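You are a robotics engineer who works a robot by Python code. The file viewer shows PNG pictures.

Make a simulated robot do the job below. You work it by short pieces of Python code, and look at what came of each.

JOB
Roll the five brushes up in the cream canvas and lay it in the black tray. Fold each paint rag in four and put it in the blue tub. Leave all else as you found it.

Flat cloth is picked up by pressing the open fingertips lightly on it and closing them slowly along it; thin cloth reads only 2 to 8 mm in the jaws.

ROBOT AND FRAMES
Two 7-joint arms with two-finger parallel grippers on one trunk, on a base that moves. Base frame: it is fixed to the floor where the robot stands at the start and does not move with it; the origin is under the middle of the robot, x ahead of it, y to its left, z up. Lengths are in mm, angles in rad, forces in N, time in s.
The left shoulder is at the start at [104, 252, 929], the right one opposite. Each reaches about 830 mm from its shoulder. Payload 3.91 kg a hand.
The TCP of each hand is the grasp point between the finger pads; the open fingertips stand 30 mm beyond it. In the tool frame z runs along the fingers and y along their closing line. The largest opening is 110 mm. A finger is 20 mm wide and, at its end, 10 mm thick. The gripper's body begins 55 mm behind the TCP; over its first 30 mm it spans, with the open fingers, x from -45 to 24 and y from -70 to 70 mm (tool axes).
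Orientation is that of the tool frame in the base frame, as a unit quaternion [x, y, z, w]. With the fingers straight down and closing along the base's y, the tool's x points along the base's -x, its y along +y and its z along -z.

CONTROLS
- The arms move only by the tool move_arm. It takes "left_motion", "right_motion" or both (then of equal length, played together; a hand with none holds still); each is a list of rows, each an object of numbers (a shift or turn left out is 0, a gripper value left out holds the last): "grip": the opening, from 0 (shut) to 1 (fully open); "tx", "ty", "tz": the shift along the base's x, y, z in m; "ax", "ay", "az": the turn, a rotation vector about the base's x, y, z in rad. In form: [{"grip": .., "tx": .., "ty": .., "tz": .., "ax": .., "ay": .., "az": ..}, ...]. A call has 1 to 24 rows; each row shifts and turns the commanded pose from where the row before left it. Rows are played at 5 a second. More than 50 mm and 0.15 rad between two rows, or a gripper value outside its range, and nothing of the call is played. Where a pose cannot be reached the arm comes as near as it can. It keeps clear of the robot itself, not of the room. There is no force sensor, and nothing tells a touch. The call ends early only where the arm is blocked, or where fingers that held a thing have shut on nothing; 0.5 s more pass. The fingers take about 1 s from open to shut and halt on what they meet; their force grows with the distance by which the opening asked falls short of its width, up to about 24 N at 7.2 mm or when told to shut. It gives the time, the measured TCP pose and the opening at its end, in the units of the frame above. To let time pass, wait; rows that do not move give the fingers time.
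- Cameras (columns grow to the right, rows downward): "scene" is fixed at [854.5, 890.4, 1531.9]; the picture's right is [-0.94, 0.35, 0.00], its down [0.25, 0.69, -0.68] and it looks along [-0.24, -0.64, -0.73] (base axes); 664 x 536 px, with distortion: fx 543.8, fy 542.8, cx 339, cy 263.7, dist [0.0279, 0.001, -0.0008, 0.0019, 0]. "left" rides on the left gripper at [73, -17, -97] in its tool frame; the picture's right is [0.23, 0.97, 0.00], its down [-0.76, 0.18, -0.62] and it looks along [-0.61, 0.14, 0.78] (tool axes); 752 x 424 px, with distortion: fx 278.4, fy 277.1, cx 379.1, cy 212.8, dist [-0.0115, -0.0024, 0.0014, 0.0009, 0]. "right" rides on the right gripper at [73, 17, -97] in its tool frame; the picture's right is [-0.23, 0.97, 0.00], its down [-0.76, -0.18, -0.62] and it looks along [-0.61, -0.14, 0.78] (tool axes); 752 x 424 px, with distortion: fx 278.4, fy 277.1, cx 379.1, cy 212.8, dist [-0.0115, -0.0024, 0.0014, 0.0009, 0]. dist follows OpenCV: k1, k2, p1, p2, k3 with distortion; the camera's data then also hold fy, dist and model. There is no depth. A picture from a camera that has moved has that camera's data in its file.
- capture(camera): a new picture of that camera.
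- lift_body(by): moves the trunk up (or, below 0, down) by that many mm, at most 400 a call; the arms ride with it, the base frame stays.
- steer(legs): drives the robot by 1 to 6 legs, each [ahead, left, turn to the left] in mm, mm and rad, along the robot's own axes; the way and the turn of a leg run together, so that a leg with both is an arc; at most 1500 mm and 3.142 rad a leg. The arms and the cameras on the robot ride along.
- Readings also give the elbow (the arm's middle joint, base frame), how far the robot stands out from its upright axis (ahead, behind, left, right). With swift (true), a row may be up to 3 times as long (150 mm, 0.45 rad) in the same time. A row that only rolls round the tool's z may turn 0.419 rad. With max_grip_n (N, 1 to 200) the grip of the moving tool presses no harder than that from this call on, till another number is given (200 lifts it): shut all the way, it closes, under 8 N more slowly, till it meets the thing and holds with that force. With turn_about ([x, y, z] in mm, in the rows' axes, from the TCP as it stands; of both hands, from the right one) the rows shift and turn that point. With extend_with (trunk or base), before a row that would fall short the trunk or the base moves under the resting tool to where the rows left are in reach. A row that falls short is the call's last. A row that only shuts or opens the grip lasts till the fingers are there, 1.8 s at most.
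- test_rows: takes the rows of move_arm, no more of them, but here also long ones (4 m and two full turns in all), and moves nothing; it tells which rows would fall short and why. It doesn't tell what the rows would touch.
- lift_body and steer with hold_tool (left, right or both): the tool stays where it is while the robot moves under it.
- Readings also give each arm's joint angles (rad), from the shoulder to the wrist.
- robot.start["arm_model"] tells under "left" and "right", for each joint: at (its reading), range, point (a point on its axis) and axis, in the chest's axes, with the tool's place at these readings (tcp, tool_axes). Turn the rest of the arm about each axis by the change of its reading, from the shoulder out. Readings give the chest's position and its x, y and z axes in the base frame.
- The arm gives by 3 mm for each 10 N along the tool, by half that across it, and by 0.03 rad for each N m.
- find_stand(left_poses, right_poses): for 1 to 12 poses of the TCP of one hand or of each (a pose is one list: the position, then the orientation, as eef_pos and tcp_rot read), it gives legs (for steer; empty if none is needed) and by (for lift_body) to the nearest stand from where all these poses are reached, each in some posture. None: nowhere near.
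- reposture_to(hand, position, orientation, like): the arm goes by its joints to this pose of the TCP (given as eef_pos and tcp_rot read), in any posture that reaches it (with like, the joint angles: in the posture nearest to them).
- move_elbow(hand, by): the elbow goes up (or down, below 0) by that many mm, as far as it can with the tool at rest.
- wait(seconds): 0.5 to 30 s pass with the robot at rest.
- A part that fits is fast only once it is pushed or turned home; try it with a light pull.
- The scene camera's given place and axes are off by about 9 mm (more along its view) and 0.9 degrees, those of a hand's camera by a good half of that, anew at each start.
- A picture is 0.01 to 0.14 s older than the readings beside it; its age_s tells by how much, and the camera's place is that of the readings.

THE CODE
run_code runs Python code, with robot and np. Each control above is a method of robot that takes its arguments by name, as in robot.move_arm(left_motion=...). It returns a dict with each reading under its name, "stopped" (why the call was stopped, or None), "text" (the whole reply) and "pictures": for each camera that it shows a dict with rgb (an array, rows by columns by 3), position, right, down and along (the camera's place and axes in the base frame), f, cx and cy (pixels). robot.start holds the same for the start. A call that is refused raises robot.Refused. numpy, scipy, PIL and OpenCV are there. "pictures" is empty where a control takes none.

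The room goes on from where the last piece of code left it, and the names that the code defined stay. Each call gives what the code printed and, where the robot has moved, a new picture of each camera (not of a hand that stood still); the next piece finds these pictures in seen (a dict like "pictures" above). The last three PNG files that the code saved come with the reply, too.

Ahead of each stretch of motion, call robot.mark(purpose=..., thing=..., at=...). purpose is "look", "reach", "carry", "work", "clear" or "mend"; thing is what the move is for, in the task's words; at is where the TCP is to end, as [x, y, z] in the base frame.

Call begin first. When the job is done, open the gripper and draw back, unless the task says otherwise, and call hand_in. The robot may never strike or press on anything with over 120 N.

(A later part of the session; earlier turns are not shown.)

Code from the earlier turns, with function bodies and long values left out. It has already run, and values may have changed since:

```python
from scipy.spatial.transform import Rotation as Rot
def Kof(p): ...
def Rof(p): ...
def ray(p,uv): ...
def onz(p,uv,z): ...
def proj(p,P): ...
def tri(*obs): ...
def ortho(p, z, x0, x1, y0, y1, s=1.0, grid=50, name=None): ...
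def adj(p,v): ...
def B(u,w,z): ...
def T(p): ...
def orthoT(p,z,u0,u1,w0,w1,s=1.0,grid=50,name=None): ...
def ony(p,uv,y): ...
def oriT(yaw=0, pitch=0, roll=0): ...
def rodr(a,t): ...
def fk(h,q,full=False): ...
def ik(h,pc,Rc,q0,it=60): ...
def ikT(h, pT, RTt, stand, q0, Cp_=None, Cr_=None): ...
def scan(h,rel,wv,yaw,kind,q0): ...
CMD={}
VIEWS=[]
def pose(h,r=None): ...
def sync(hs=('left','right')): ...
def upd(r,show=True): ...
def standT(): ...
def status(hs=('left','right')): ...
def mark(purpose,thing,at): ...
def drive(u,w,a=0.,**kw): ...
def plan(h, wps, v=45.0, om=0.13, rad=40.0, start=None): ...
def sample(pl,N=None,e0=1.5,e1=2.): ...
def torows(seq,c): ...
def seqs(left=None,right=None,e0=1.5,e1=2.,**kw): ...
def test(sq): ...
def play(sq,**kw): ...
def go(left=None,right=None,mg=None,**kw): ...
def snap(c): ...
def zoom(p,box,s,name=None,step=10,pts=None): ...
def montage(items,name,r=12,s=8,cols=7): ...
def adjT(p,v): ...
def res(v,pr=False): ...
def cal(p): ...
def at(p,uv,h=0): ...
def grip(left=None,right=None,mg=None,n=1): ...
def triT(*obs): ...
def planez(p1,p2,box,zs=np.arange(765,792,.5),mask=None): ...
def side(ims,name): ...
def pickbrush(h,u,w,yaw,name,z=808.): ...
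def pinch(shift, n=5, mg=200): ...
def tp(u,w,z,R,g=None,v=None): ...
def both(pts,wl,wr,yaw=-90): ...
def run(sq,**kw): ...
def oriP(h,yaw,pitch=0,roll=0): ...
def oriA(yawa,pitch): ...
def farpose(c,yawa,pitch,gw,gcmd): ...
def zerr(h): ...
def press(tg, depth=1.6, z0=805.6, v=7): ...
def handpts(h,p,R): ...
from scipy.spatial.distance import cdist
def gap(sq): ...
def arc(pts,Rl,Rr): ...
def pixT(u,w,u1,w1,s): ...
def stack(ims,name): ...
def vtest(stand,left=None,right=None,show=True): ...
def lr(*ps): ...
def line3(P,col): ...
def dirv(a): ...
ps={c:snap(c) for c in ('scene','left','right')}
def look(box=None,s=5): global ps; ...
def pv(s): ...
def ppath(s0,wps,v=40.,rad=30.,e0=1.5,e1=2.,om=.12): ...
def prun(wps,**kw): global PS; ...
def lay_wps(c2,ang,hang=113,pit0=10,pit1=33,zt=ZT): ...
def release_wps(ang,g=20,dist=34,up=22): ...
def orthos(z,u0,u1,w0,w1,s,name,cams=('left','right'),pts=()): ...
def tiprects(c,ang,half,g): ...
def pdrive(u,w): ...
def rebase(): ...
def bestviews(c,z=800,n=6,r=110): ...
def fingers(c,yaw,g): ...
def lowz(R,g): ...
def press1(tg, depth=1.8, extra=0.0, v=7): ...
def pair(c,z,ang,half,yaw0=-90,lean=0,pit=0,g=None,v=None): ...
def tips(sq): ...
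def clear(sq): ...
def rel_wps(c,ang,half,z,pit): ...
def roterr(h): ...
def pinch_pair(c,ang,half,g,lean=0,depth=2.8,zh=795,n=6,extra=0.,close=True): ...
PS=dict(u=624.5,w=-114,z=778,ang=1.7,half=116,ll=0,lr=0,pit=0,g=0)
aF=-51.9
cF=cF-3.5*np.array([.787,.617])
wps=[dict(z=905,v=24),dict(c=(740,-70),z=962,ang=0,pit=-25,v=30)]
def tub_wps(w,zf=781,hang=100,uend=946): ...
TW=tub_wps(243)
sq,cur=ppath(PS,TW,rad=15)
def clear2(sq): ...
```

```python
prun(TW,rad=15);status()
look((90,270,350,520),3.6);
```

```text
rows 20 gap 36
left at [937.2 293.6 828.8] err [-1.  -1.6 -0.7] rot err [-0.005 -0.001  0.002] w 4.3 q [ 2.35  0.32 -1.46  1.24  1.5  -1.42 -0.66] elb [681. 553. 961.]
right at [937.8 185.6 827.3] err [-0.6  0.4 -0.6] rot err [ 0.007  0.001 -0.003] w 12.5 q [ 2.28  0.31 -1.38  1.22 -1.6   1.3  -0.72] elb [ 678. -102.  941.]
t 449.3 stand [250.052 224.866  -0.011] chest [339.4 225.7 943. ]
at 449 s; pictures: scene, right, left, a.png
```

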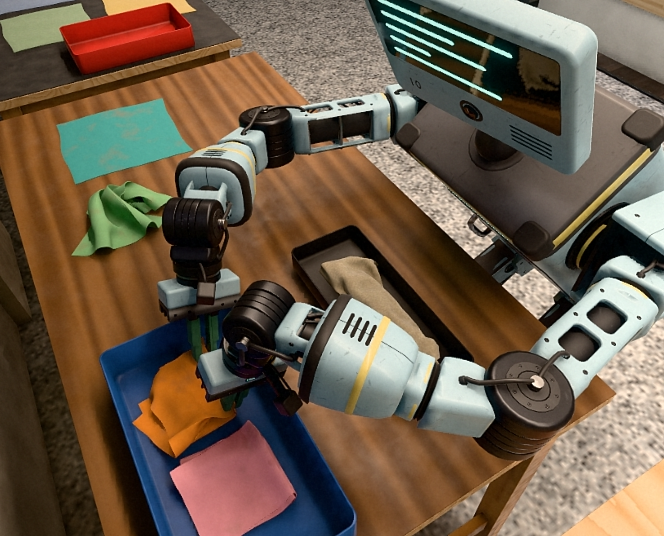

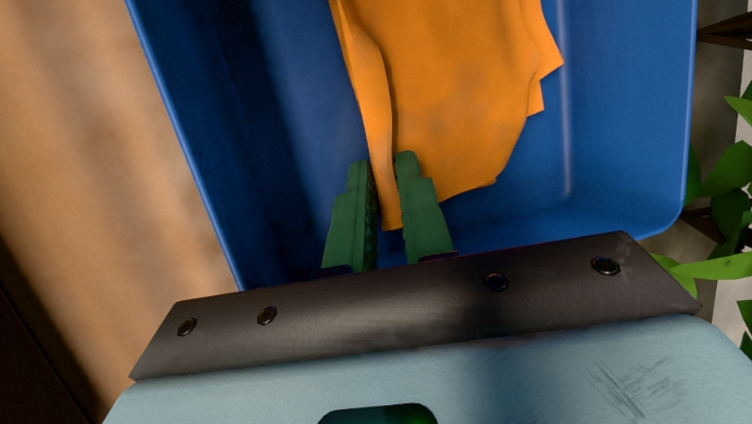

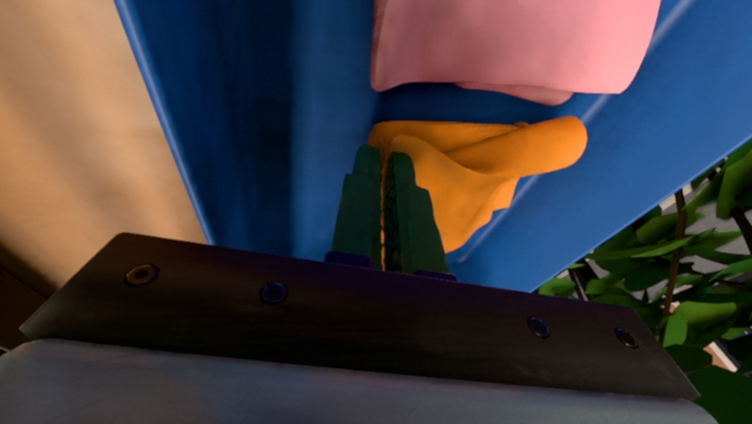

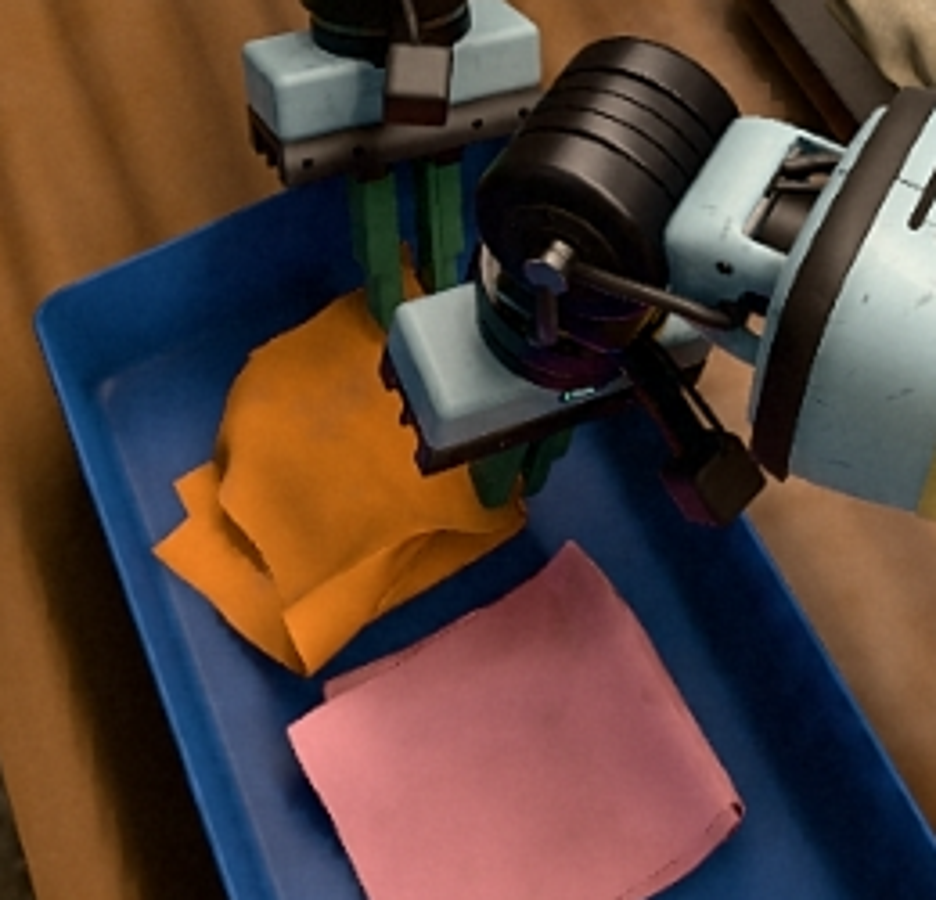

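```python
mark('mend','orange paint rag',pair((1000,243),905,0,47,lean=(10,21),pit=-32)['left'][0])
prun([dict(c=(965,243),z=850,pit=-22,v=18),dict(c=(1005,243),z=912,pit=-32,v=18)]);status()
look((90,270,350,520),3.6)
side([zoom(ps['left'],(230,0,480,270),2.8,step=0),zoom(ps['right'],(230,0,480,270),2.8,step=0)],'b.png')
```

```text
rows 9 gap 36
left at [988.5 293.2 937.1] err [-1.1 -2.  -0.1] rot err [-0.002 -0.006 -0.001] w 4.3 q [ 2.49  0.26 -1.43  1.09  1.39 -1.35 -0.76] elb [ 677.  532. 1009.]
right at [989.6 185.8 935.4] err [-0.6  0.5 -0.4] rot err [0.003 0.005 0.   ] w 12.5 q [ 2.43  0.24 -1.34  1.05 -1.69  1.24 -0.84] elb [677. -79. 991.]
t 451.7 stand [250.052 224.866  -0.011] chest [339.8 226.  942.4]
at 452 s; pictures: scene, right, left, a.png, b.png
```

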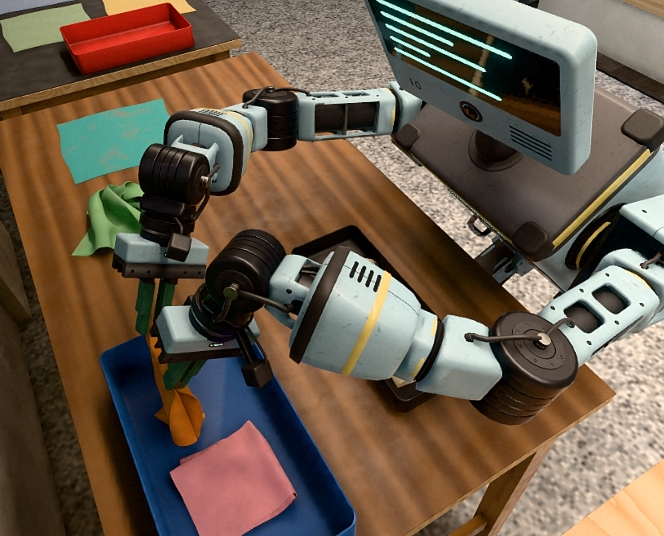

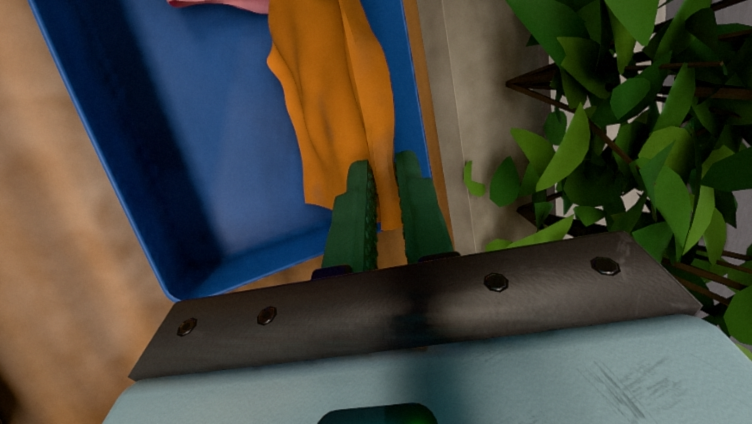

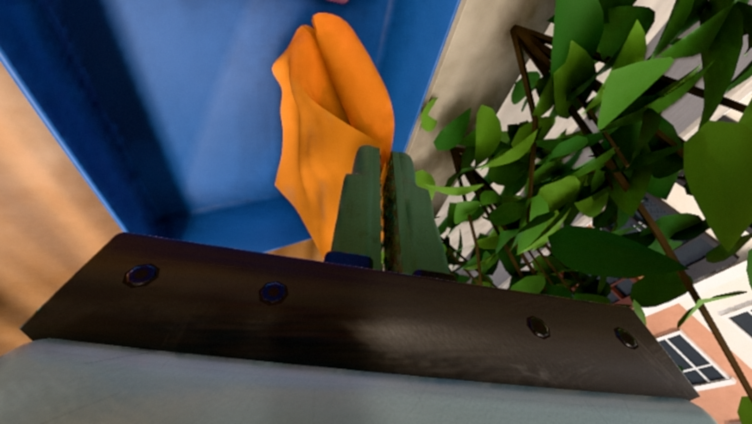

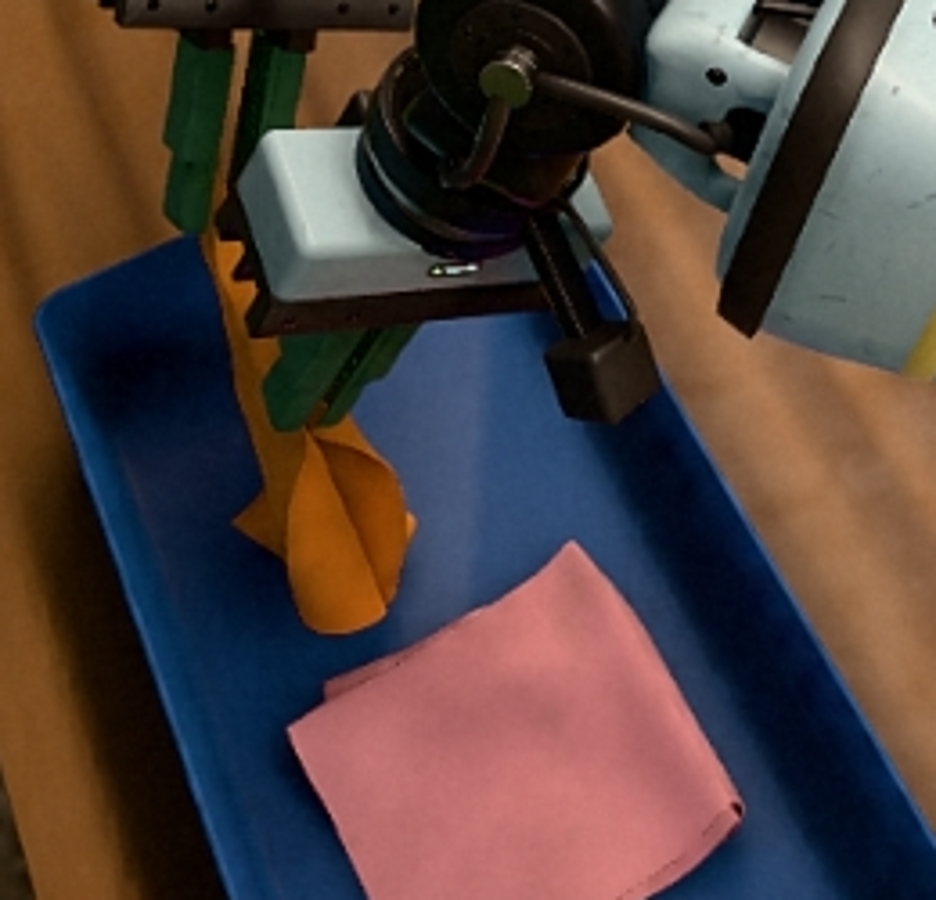

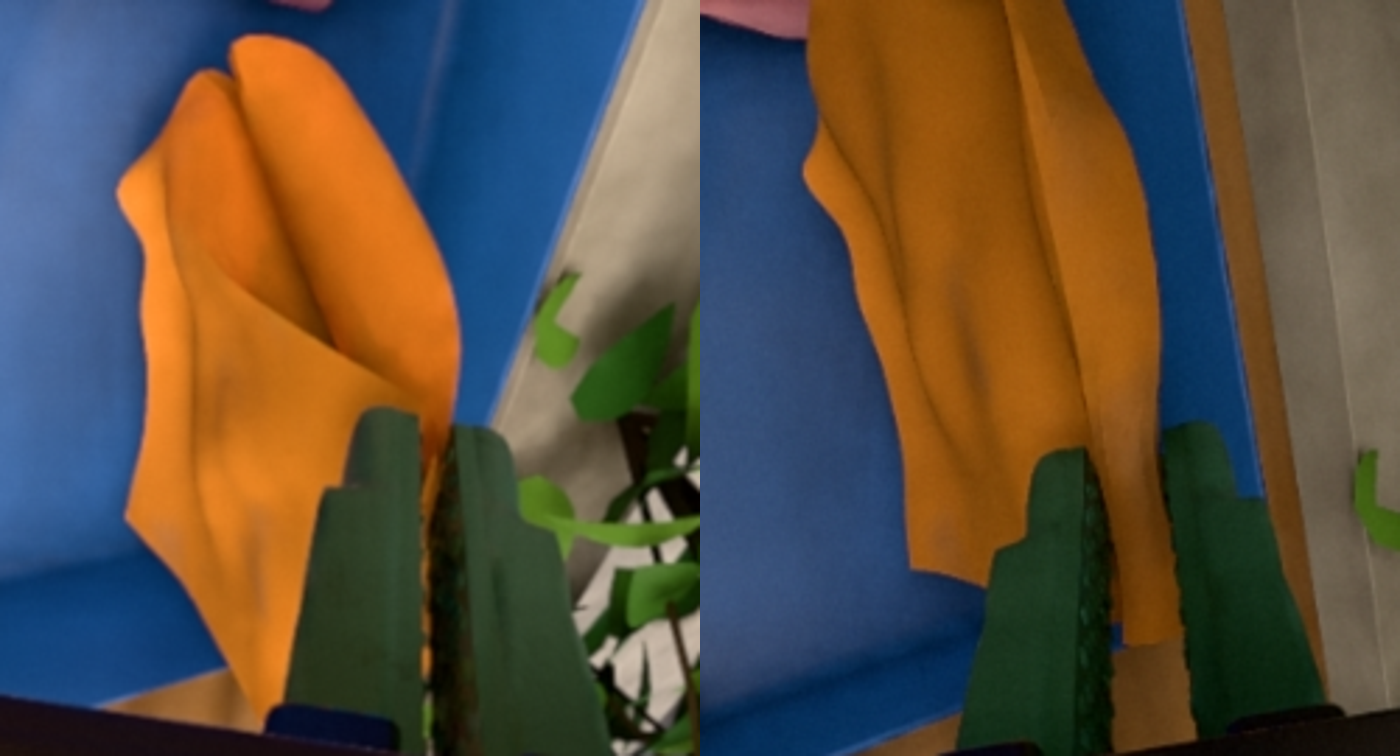

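```python
L=(10,21)
for st,a1,cE in (((170,-110),0,(640,-140)),((170,-110),25,(640,-130)),((170,-110),-25,(640,-140)),((170,-110),40,(650,-90))):
    d=dirv(a1);n=dirv(a1+90);cE=np.array(cE,float);cR=cE+35*d+45*n
    for a2 in (a1+90,a1-90):
        if abs(a2)>91: continue
        print(a1,a2)
        vtest(st,**lr(pair((750,st[1]),962,0,47,lean=L,pit=-25),pair(cE+130*d,900,a1,47,lean=L,pit=-35),pair(cE,797,a1,47,lean=L,pit=-28),pair(cE-10*d,850,a1,70,lean=L,pit=-15),pair(cR,850,(a1+a2)/2,65,lean=L),pair(cR,779,a2,50,lean=L),pair(cR+[20,0],900,a2*.7,50,lean=L),pair((750,st[1]),962,0,50,lean=L,pit=-25)))
```

```text
0 90
(170, -110) gaps [36, 36, 36, 81, 71, 42, 42, 42] -> every row is in reach
0 -90
(170, -110) gaps [36, 36, 36, 81, 71, 42, 42, 42] -> every row is in reach
25 -65
(170, -110) gaps [36, 36, 36, 81, 71, 42, 42, 42] -> every row is in reach
-25 65
(170, -110) gaps [36, 36, 36, 81, 71, 42, 42, 42] -> every row is in reach
40 -50
(170, -110) gaps [36, 36, 36, 81, 71, 42, 42, 42] -> every row is in reach
at 452 s; pictures: scene
```

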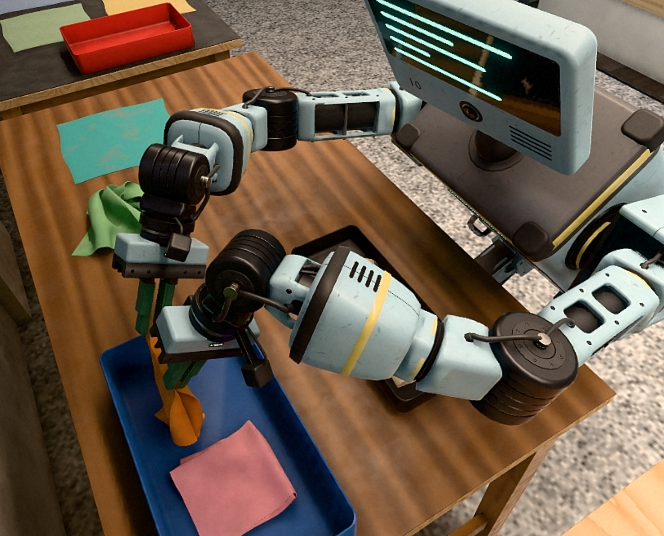

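```python
mark('mend','orange paint rag',pair((640,-125),797,30,47,lean=L,pit=-28)['left'][0])
prun([dict(c=(975,240),z=995,pit=-34,v=26),dict(c=(850,225),z=1000,pit=-26,v=30)])
pdrive(170,-100);rebase()
a1=30;d=dirv(a1);cE=np.array([625,-140.])
wps=[dict(c=cE+160*d,z=935,ang=a1,pit=-33,v=24),dict(c=cE+115*d,z=893,pit=-35,v=16),dict(c=cE+55*d,z=850,pit=-32,v=18),dict(c=cE,z=798,pit=-28,v=15)]
prun(wps[:1]);status();p1=look((170,110,350,290),5)
side([zoom(ps['left'],(230,0,480,270),2.8,step=0),zoom(ps['right'],(230,0,480,270),2.8,step=0)],'b.png')
```

```text
rows 10 gap 36
None [ -81.233 -325.466]
rows 7 gap 36
left at [724.1 -23.9 959.8] err [ 0.4 -1.2 -0.1] rot err [-0.    -0.003  0.001] w 4.3 q [ 2.68  0.39 -1.48  1.82  1.41 -1.74  0.28] elb [ 563.  253. 1063.]
right at [ 779.  -115.9  958.6] err [-0.2  1.7  0.1] rot err [ 0.004  0.006 -0.002] w 12.2 q [ 2.39  0.44 -1.21  1.53 -1.46  1.31 -1.06] elb [ 586. -465.  981.]
t 460.0 stand [ 168.781 -100.796    0.008] chest [259.  -98.8 943. ]
at 461 s; pictures: scene, right, left, a.png, b.png
```

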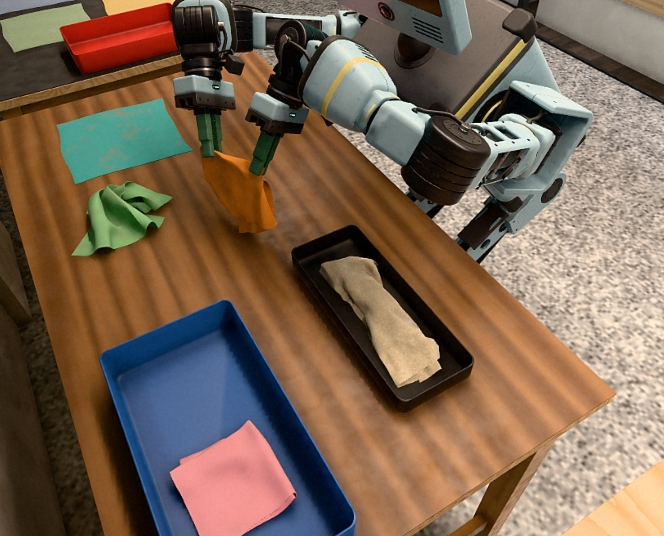

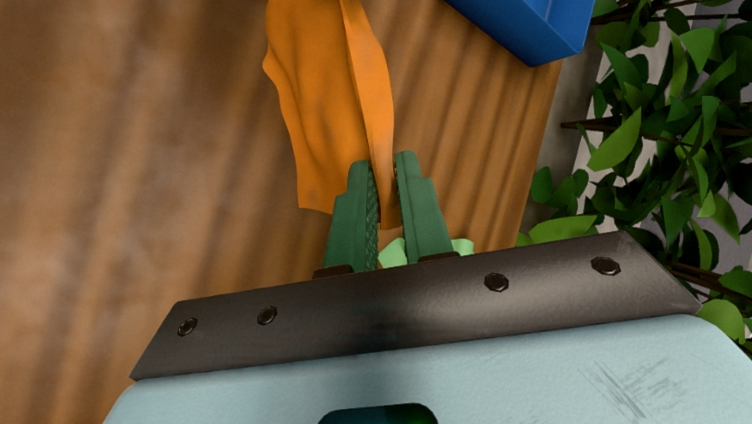

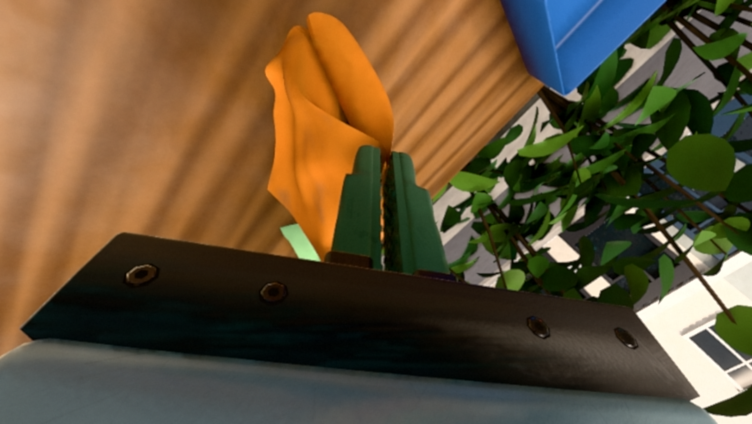

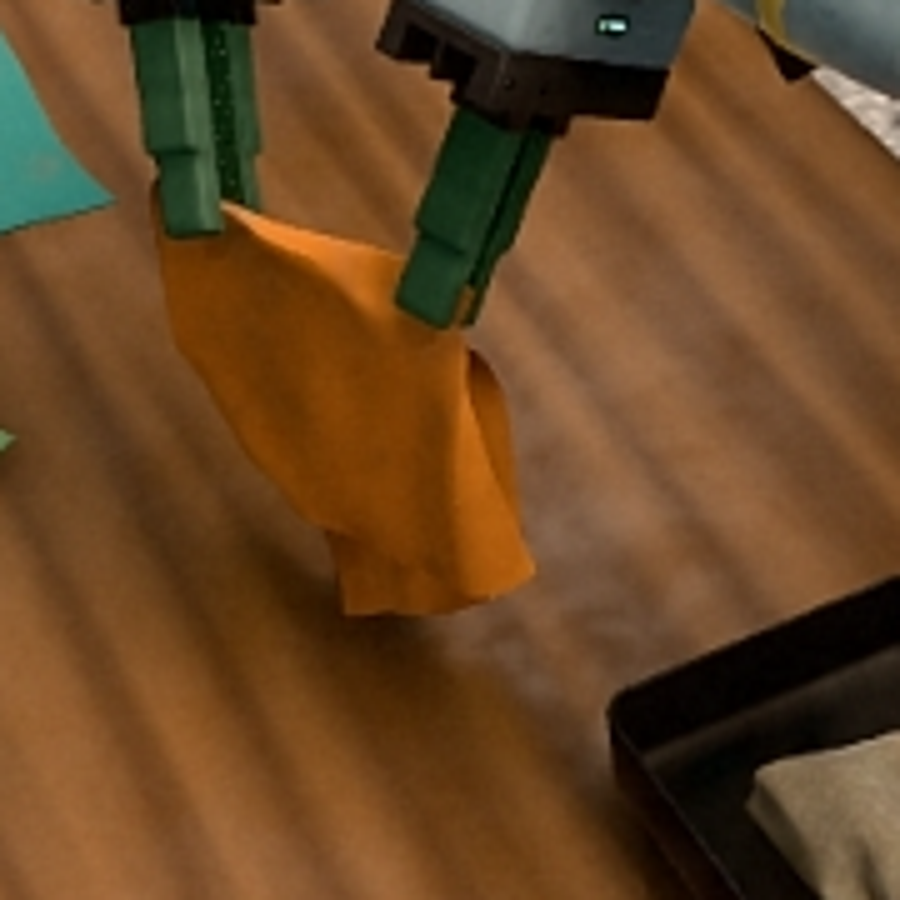

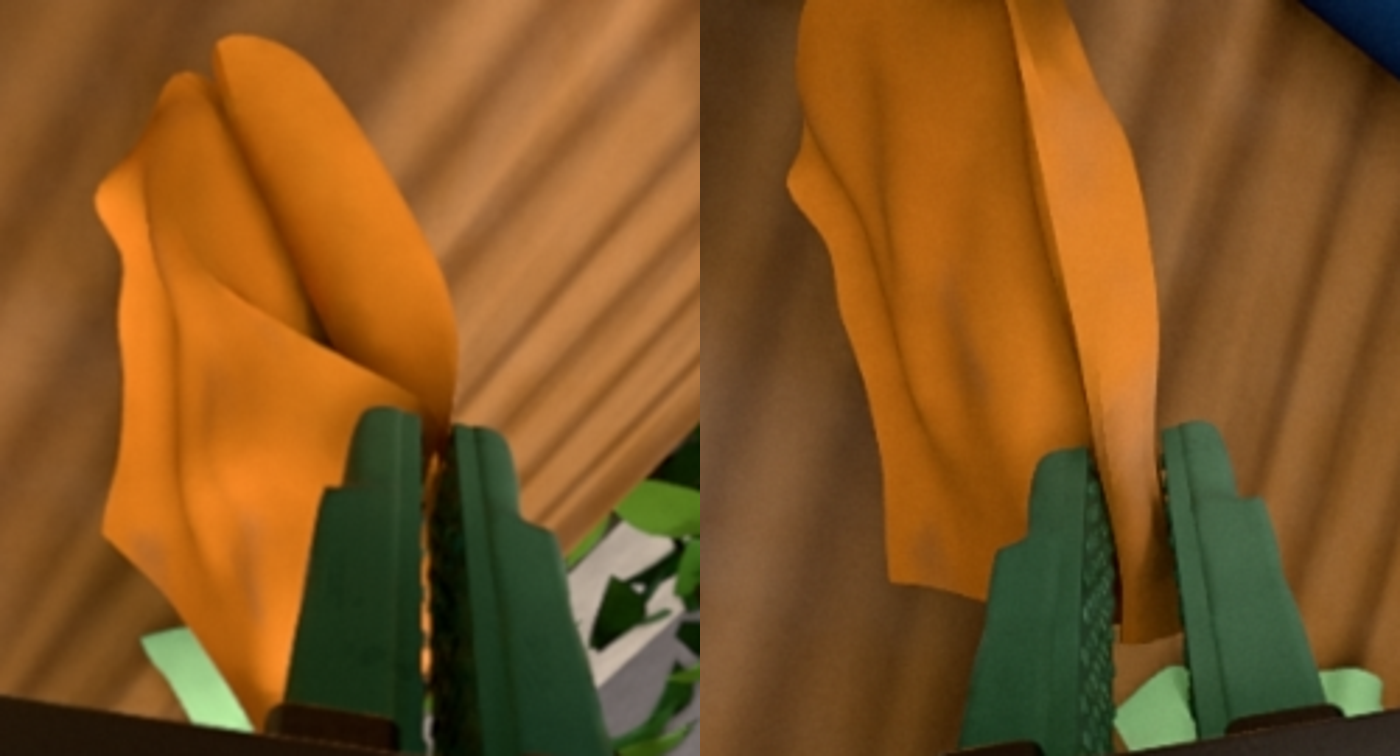

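```python
def findv(cam,p): return [v for v in VIEWS if v['cam']==cam and np.linalg.norm(v['tool'][0]-np.array(p))<3][-1]
v1=findv('right',(937.8,185.6,827.3));i1=[i for i,v in enumerate(VIEWS) if v is v1][0];s1=[v for v in VIEWS[i1-3:i1] if v['cam']=='scene'][-1]
side([orthoT(cal(p),787,900,1100,140,340,3.5,20) for p in (v1,s1)],'a.png')
v2=findv('right',(591.7,-175.3,810.5))
orthoT(cal(v2),781,500,780,-290,-10,3,20,'b.png')
zoom(v1,(380,0,620,240),4,'c.png',step=0);
```

```text
at 461 s; pictures: a.png, b.png, c.png
```

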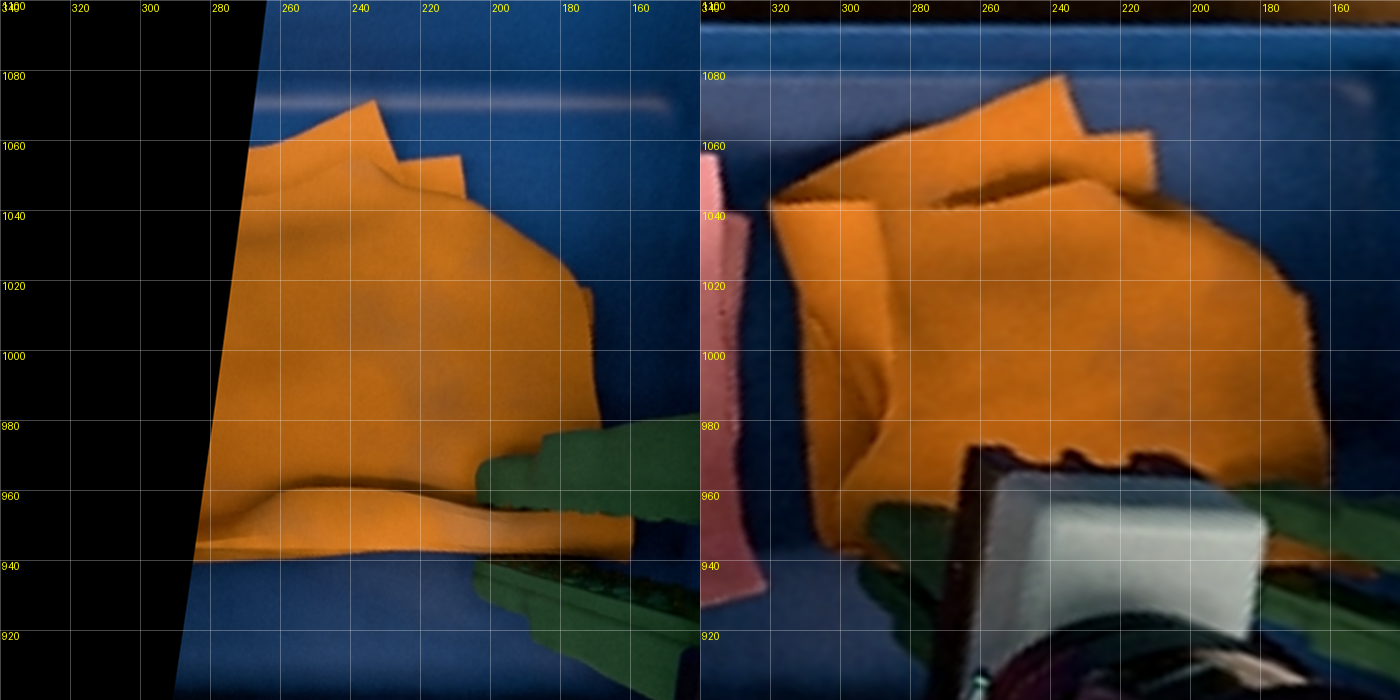

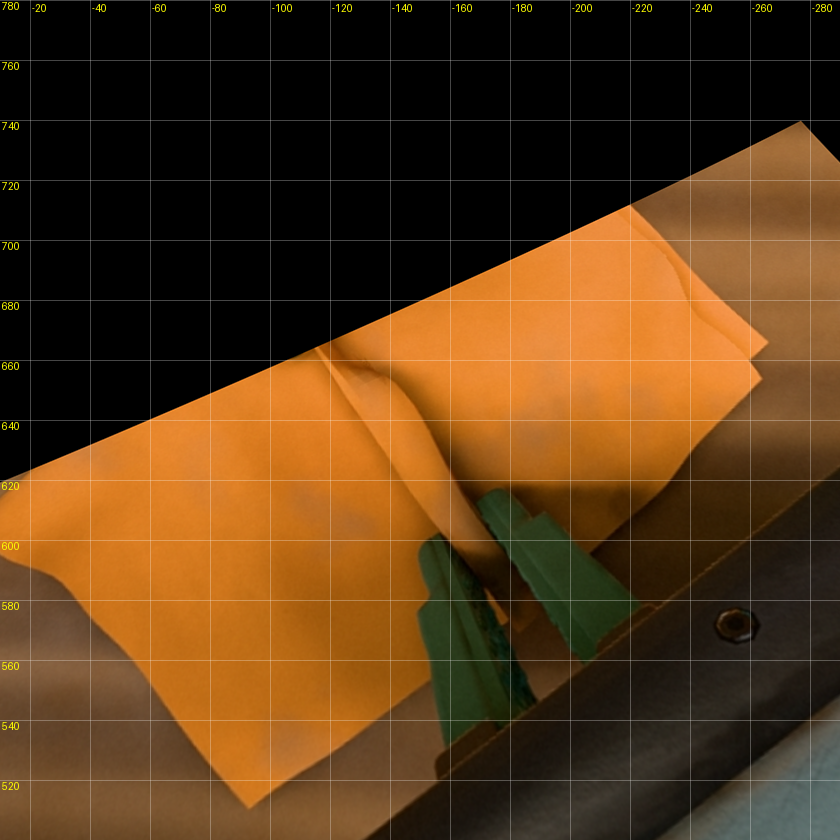

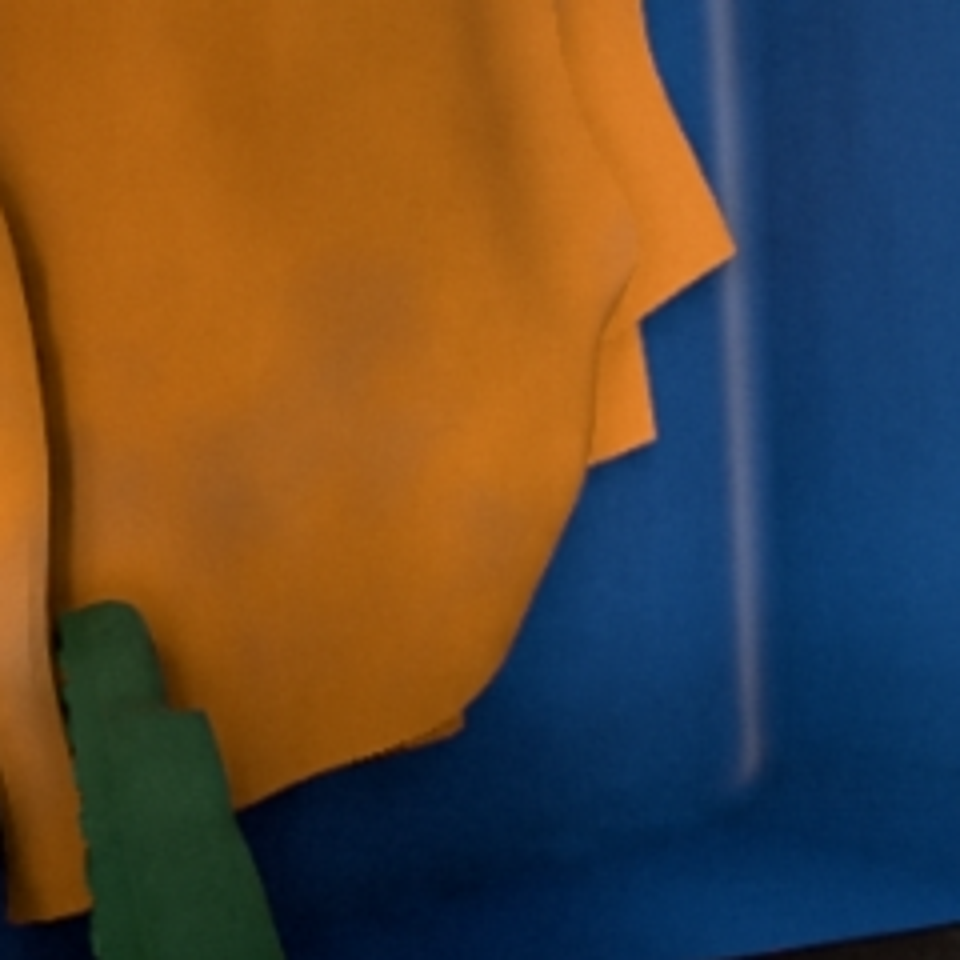

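```python
prun(wps[1:],rad=18);status()
PS['g']=8
prun([dict(g=30,z=800,v=1),dict(c=cE-16*d,half=60,z=815,pit=-24,v=12),dict(c=cE-5*d,half=75,z=865,pit=-12,ang=15,g=44,v=26)],rad=6,e0=1);status()
look((190,120,370,300),5)
orthos(786,580,800,-240,-20,2.3,'b.png',cams=('scene','left','right'))
```

```text
rows 15 gap 36
left at [ 586.9 -103.2  824. ] err [-0.2 -1.6 -0.2] rot err [ 0.    -0.004 -0.001] w 4.3 q [ 2.51  0.14 -1.56  2.16  1.38 -1.75  0.89] elb [ 596.  173. 1013.]
right at [ 641.7 -195.8  823.3] err [-0.9  0.7  0.5] rot err [ 0.005  0.005 -0.002] w 12.2 q [ 2.15  0.87 -1.28  2.23 -1.58  1.18 -0.81] elb [ 514. -585.  914.]
t 464.0 stand [ 168.781 -100.796    0.008] chest [259.  -98.9 943.1]
rows 10 gap 36
left at [595.  -67.6 894.2] err [ 0.8 -1.1  0.2] rot err [-0.006 -0.002  0.002] w 42.7 q [ 2.48  0.39 -1.31  2.1   1.67 -1.68  0.4 ] elb [ 581.  255. 1010.]
right at [ 637.2 -225.4  892.3] err [-0.1  1.4 -0.1] rot err [ 0.006  0.003 -0.002] w 42.3 q [ 2.36  0.83 -1.25  2.1  -1.3   1.45 -0.55] elb [ 520. -577.  967.]
t 467.3 stand [ 168.781 -100.796    0.008] chest [258.5 -98.8 945.7]
at 467 s; pictures: scene, right, left, a.png, b.png
```

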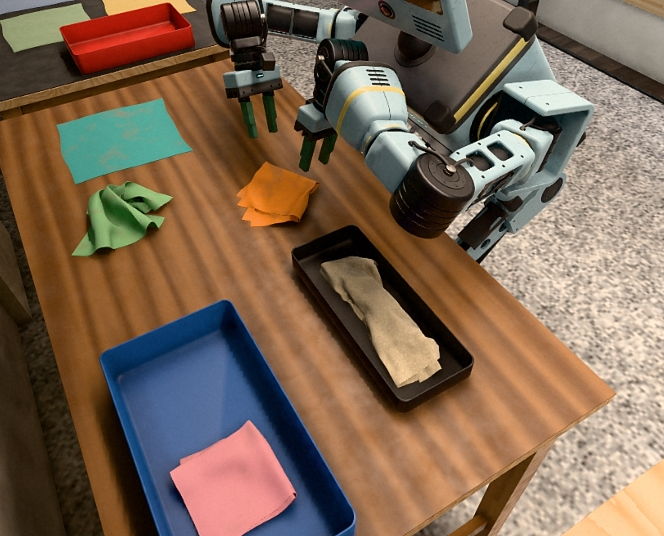

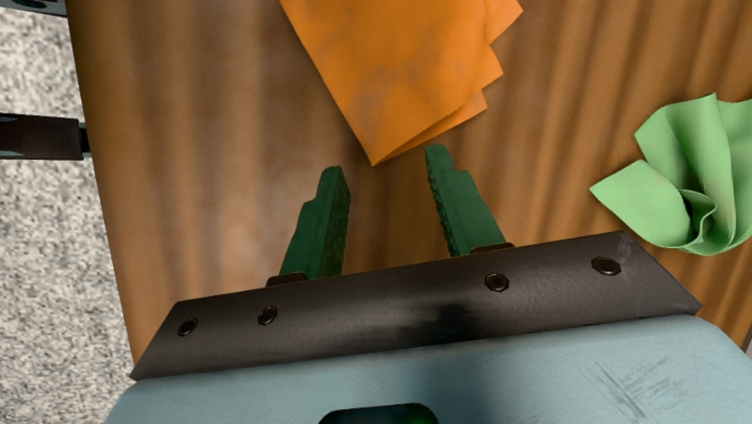

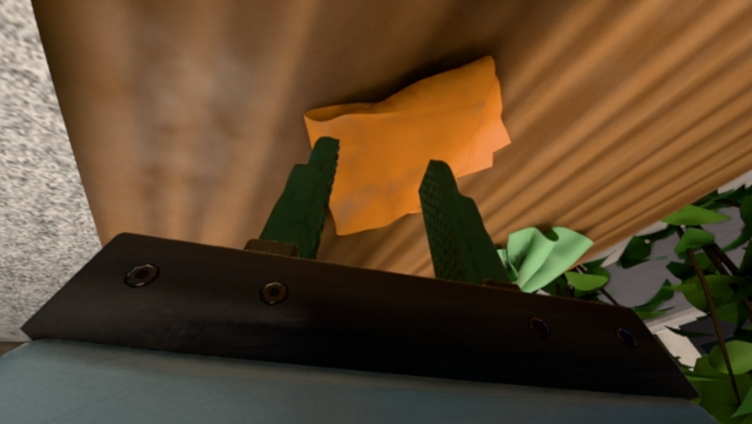

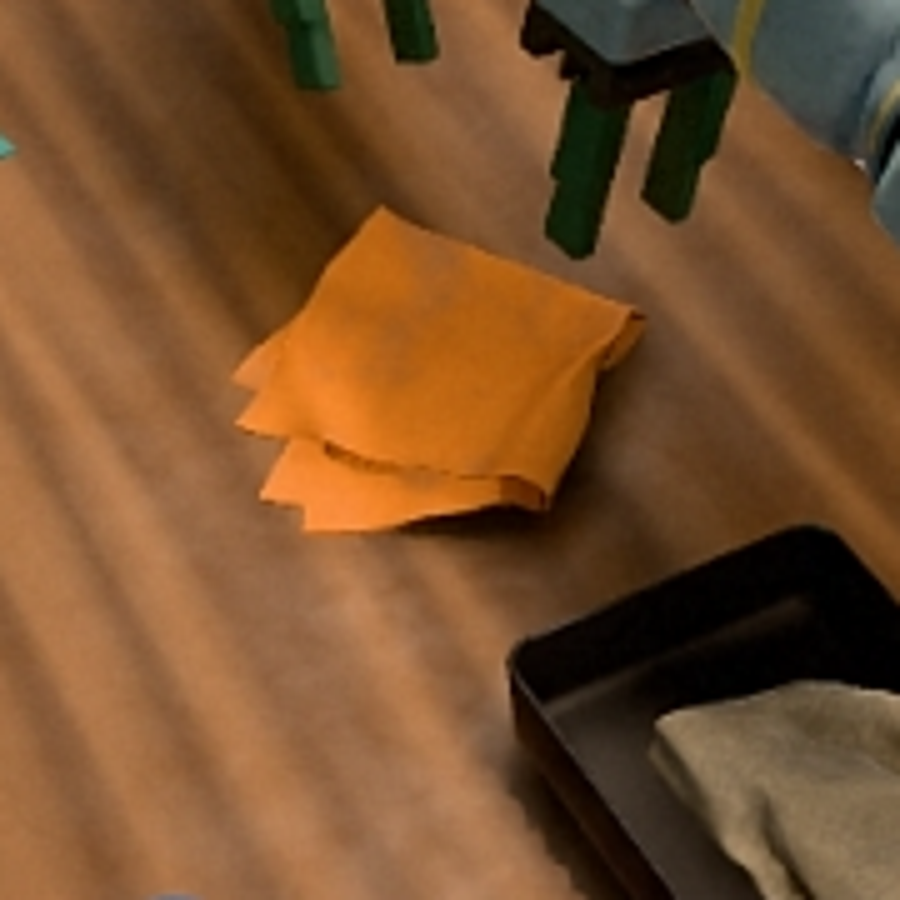

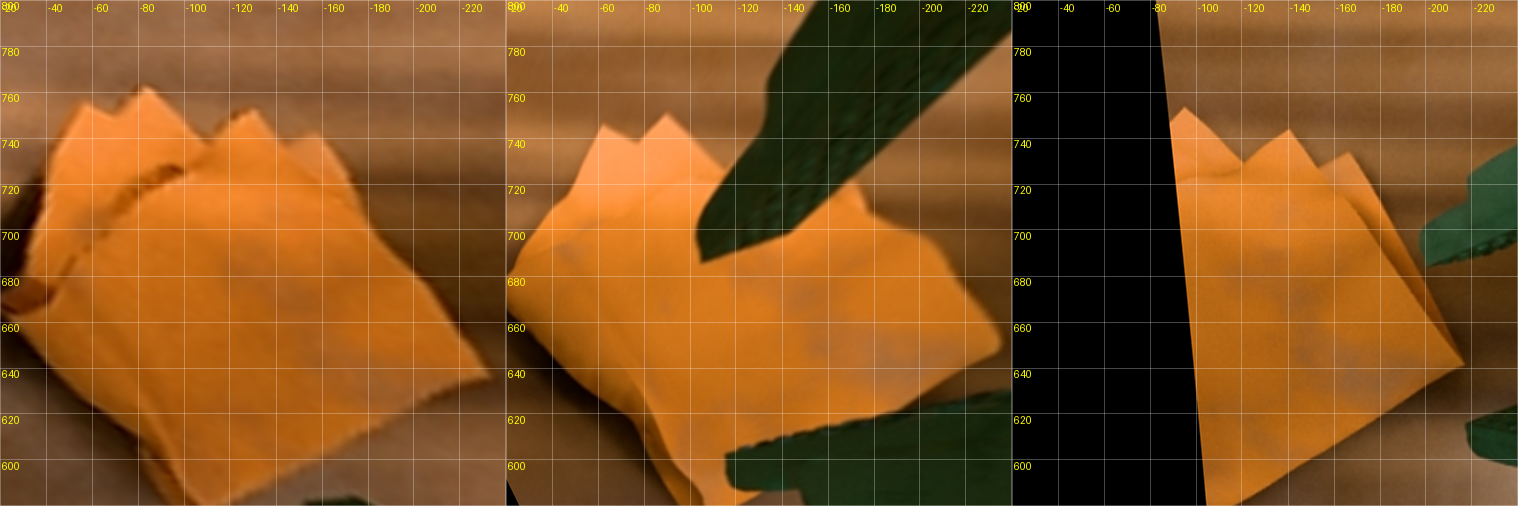

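```python
a2=-51.;dE=dirv(a2);mE=np.array([624.,-66.]);cP=mE+21*dE
PL_=pair(cP,822,a2,0,pit=-7,g=58)['left']
sq=seqs(left=[PL_],right=[tp(620,-340,900,oriP('right',-90,-5,10),40)],v=30);print(gap(sq))
mark('mend','orange paint rag',pair(cP,782,a2,0,pit=-7)['left'][0]);run(sq);status()
look((190,120,370,300),5)
zoom(ps['left'],(200,0,560,280),3,'b.png',step=20)
orthos(782,560,780,-220,0,3.2,'c.png',cams=('left',),pts=fingers(cP,a2+90,58))
```

```text
93
left at [635.  -81.2 852. ] err [-0.1 -1.5  0.2] rot err [-0.     0.001  0.003] w 57.7 q [ 2.36  0.33 -1.34  1.88  1.67 -1.7  -0.89] elb [595. 234. 968.]
right at [ 617.5 -345.2  929.3] err [ 0.1 -0.  -0.1] rot err [ 0.01   0.001 -0.003] w 39.3 q [ 2.51  1.04 -1.24  2.08 -1.17  1.77 -0.41] elb [ 462. -623.  986.]
t 469.9 stand [ 168.781 -100.796    0.008] chest [259.6 -99.1 942.1]
at 470 s; pictures: scene, right, left, a.png, b.png, c.png
```

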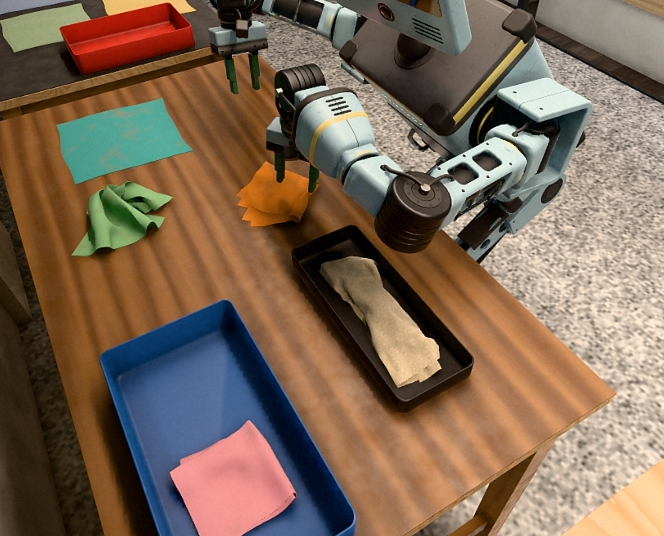

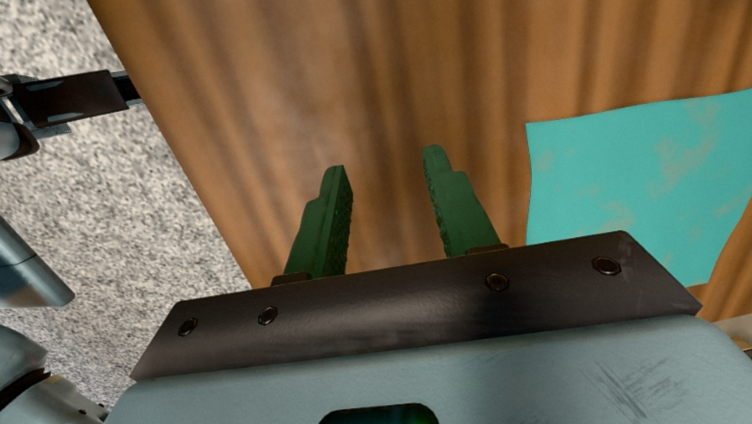

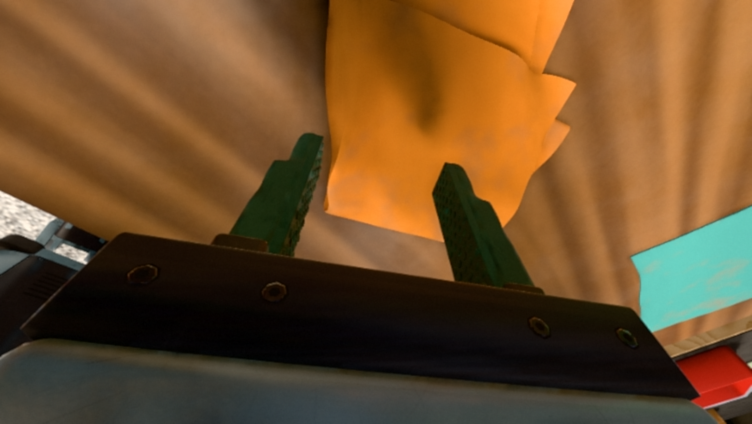

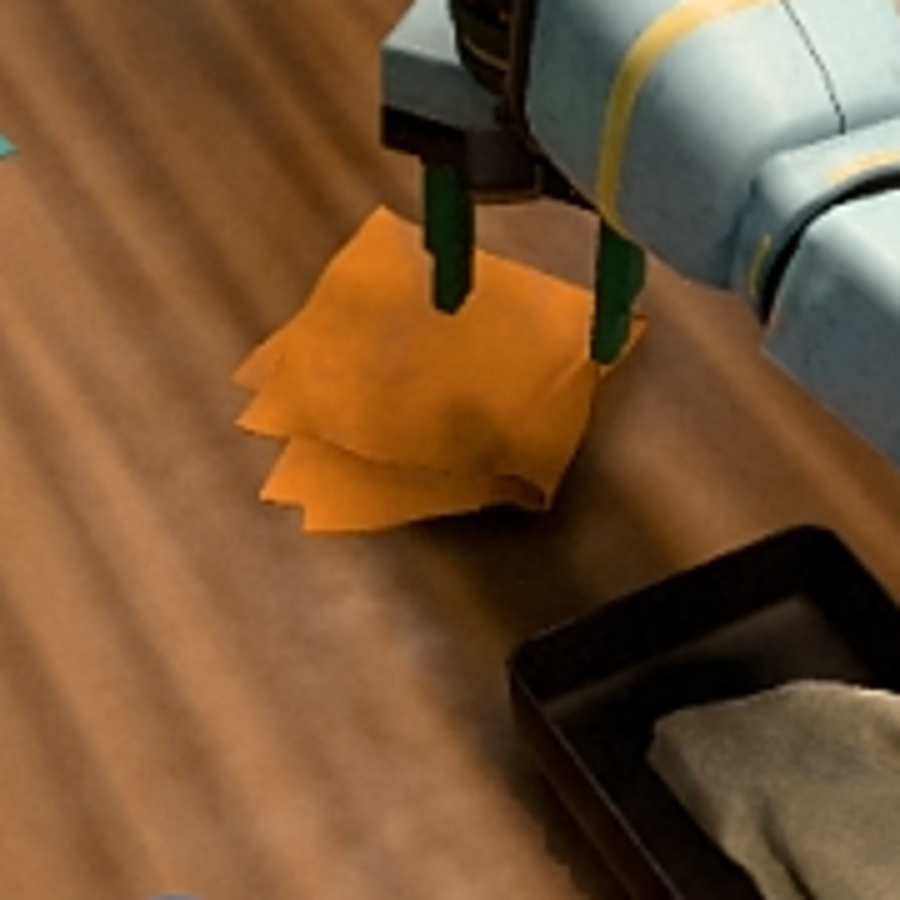

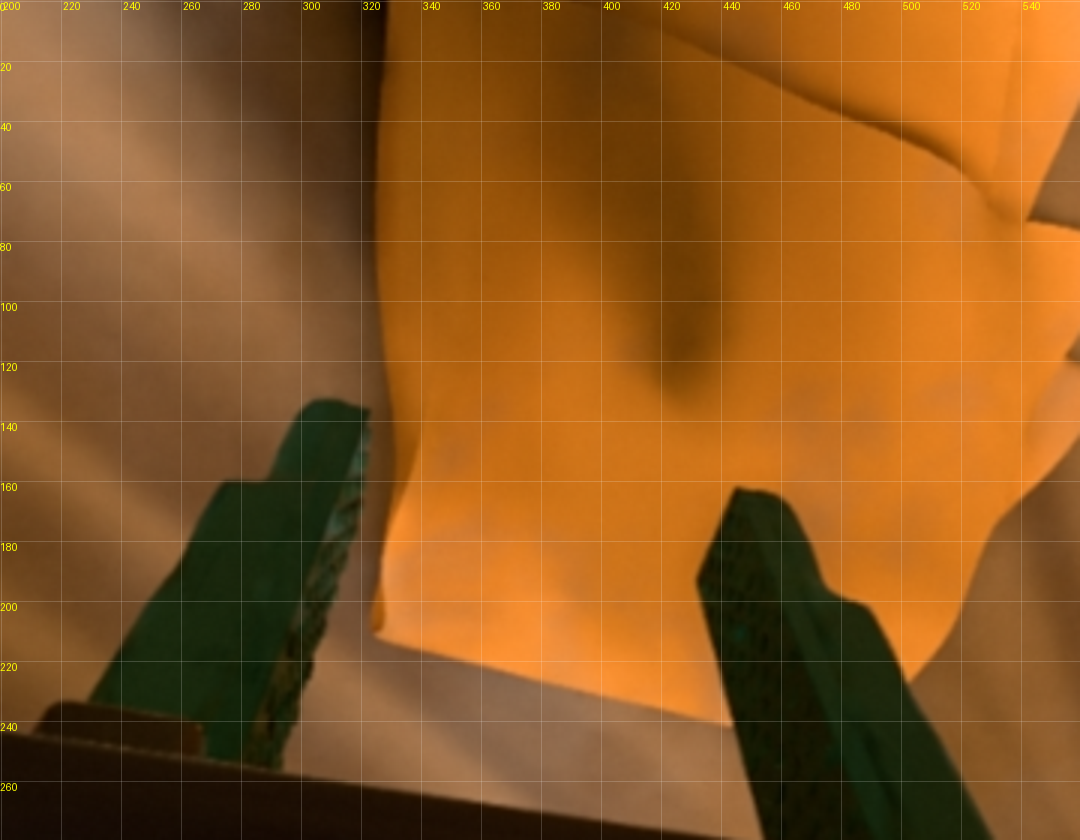

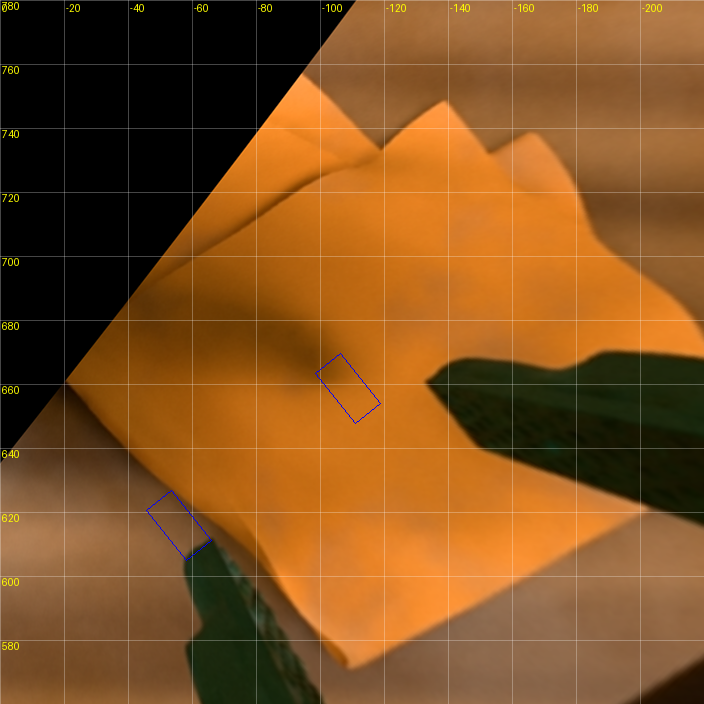

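```python
vL=findv('left',(595,-67.6,894.2))
zoom(vL,(280,30,540,260),4,'a.png',step=20);zoom(ps['scene'],(270,195,320,235),18,'b.png',step=5)
print('F top',triT((vL,(493,57)),(ps['scene'],(299.5,221.5))))
print('O',triT((vL,(305,115)),(ps['left'],(324,211))),triT((vL,(305,115)),(ps['scene'],(319,183))))
```

```text
F top (array([668.9, -13.7, 790.3]), [1.7, 1.7])
O (array([ 573. , -106.1,  784.6]), [0.7, 0.7]) (array([ 572.5, -104.8,  783.6]), [1.0, 1.0])
at 470 s; pictures: a.png, b.png
```

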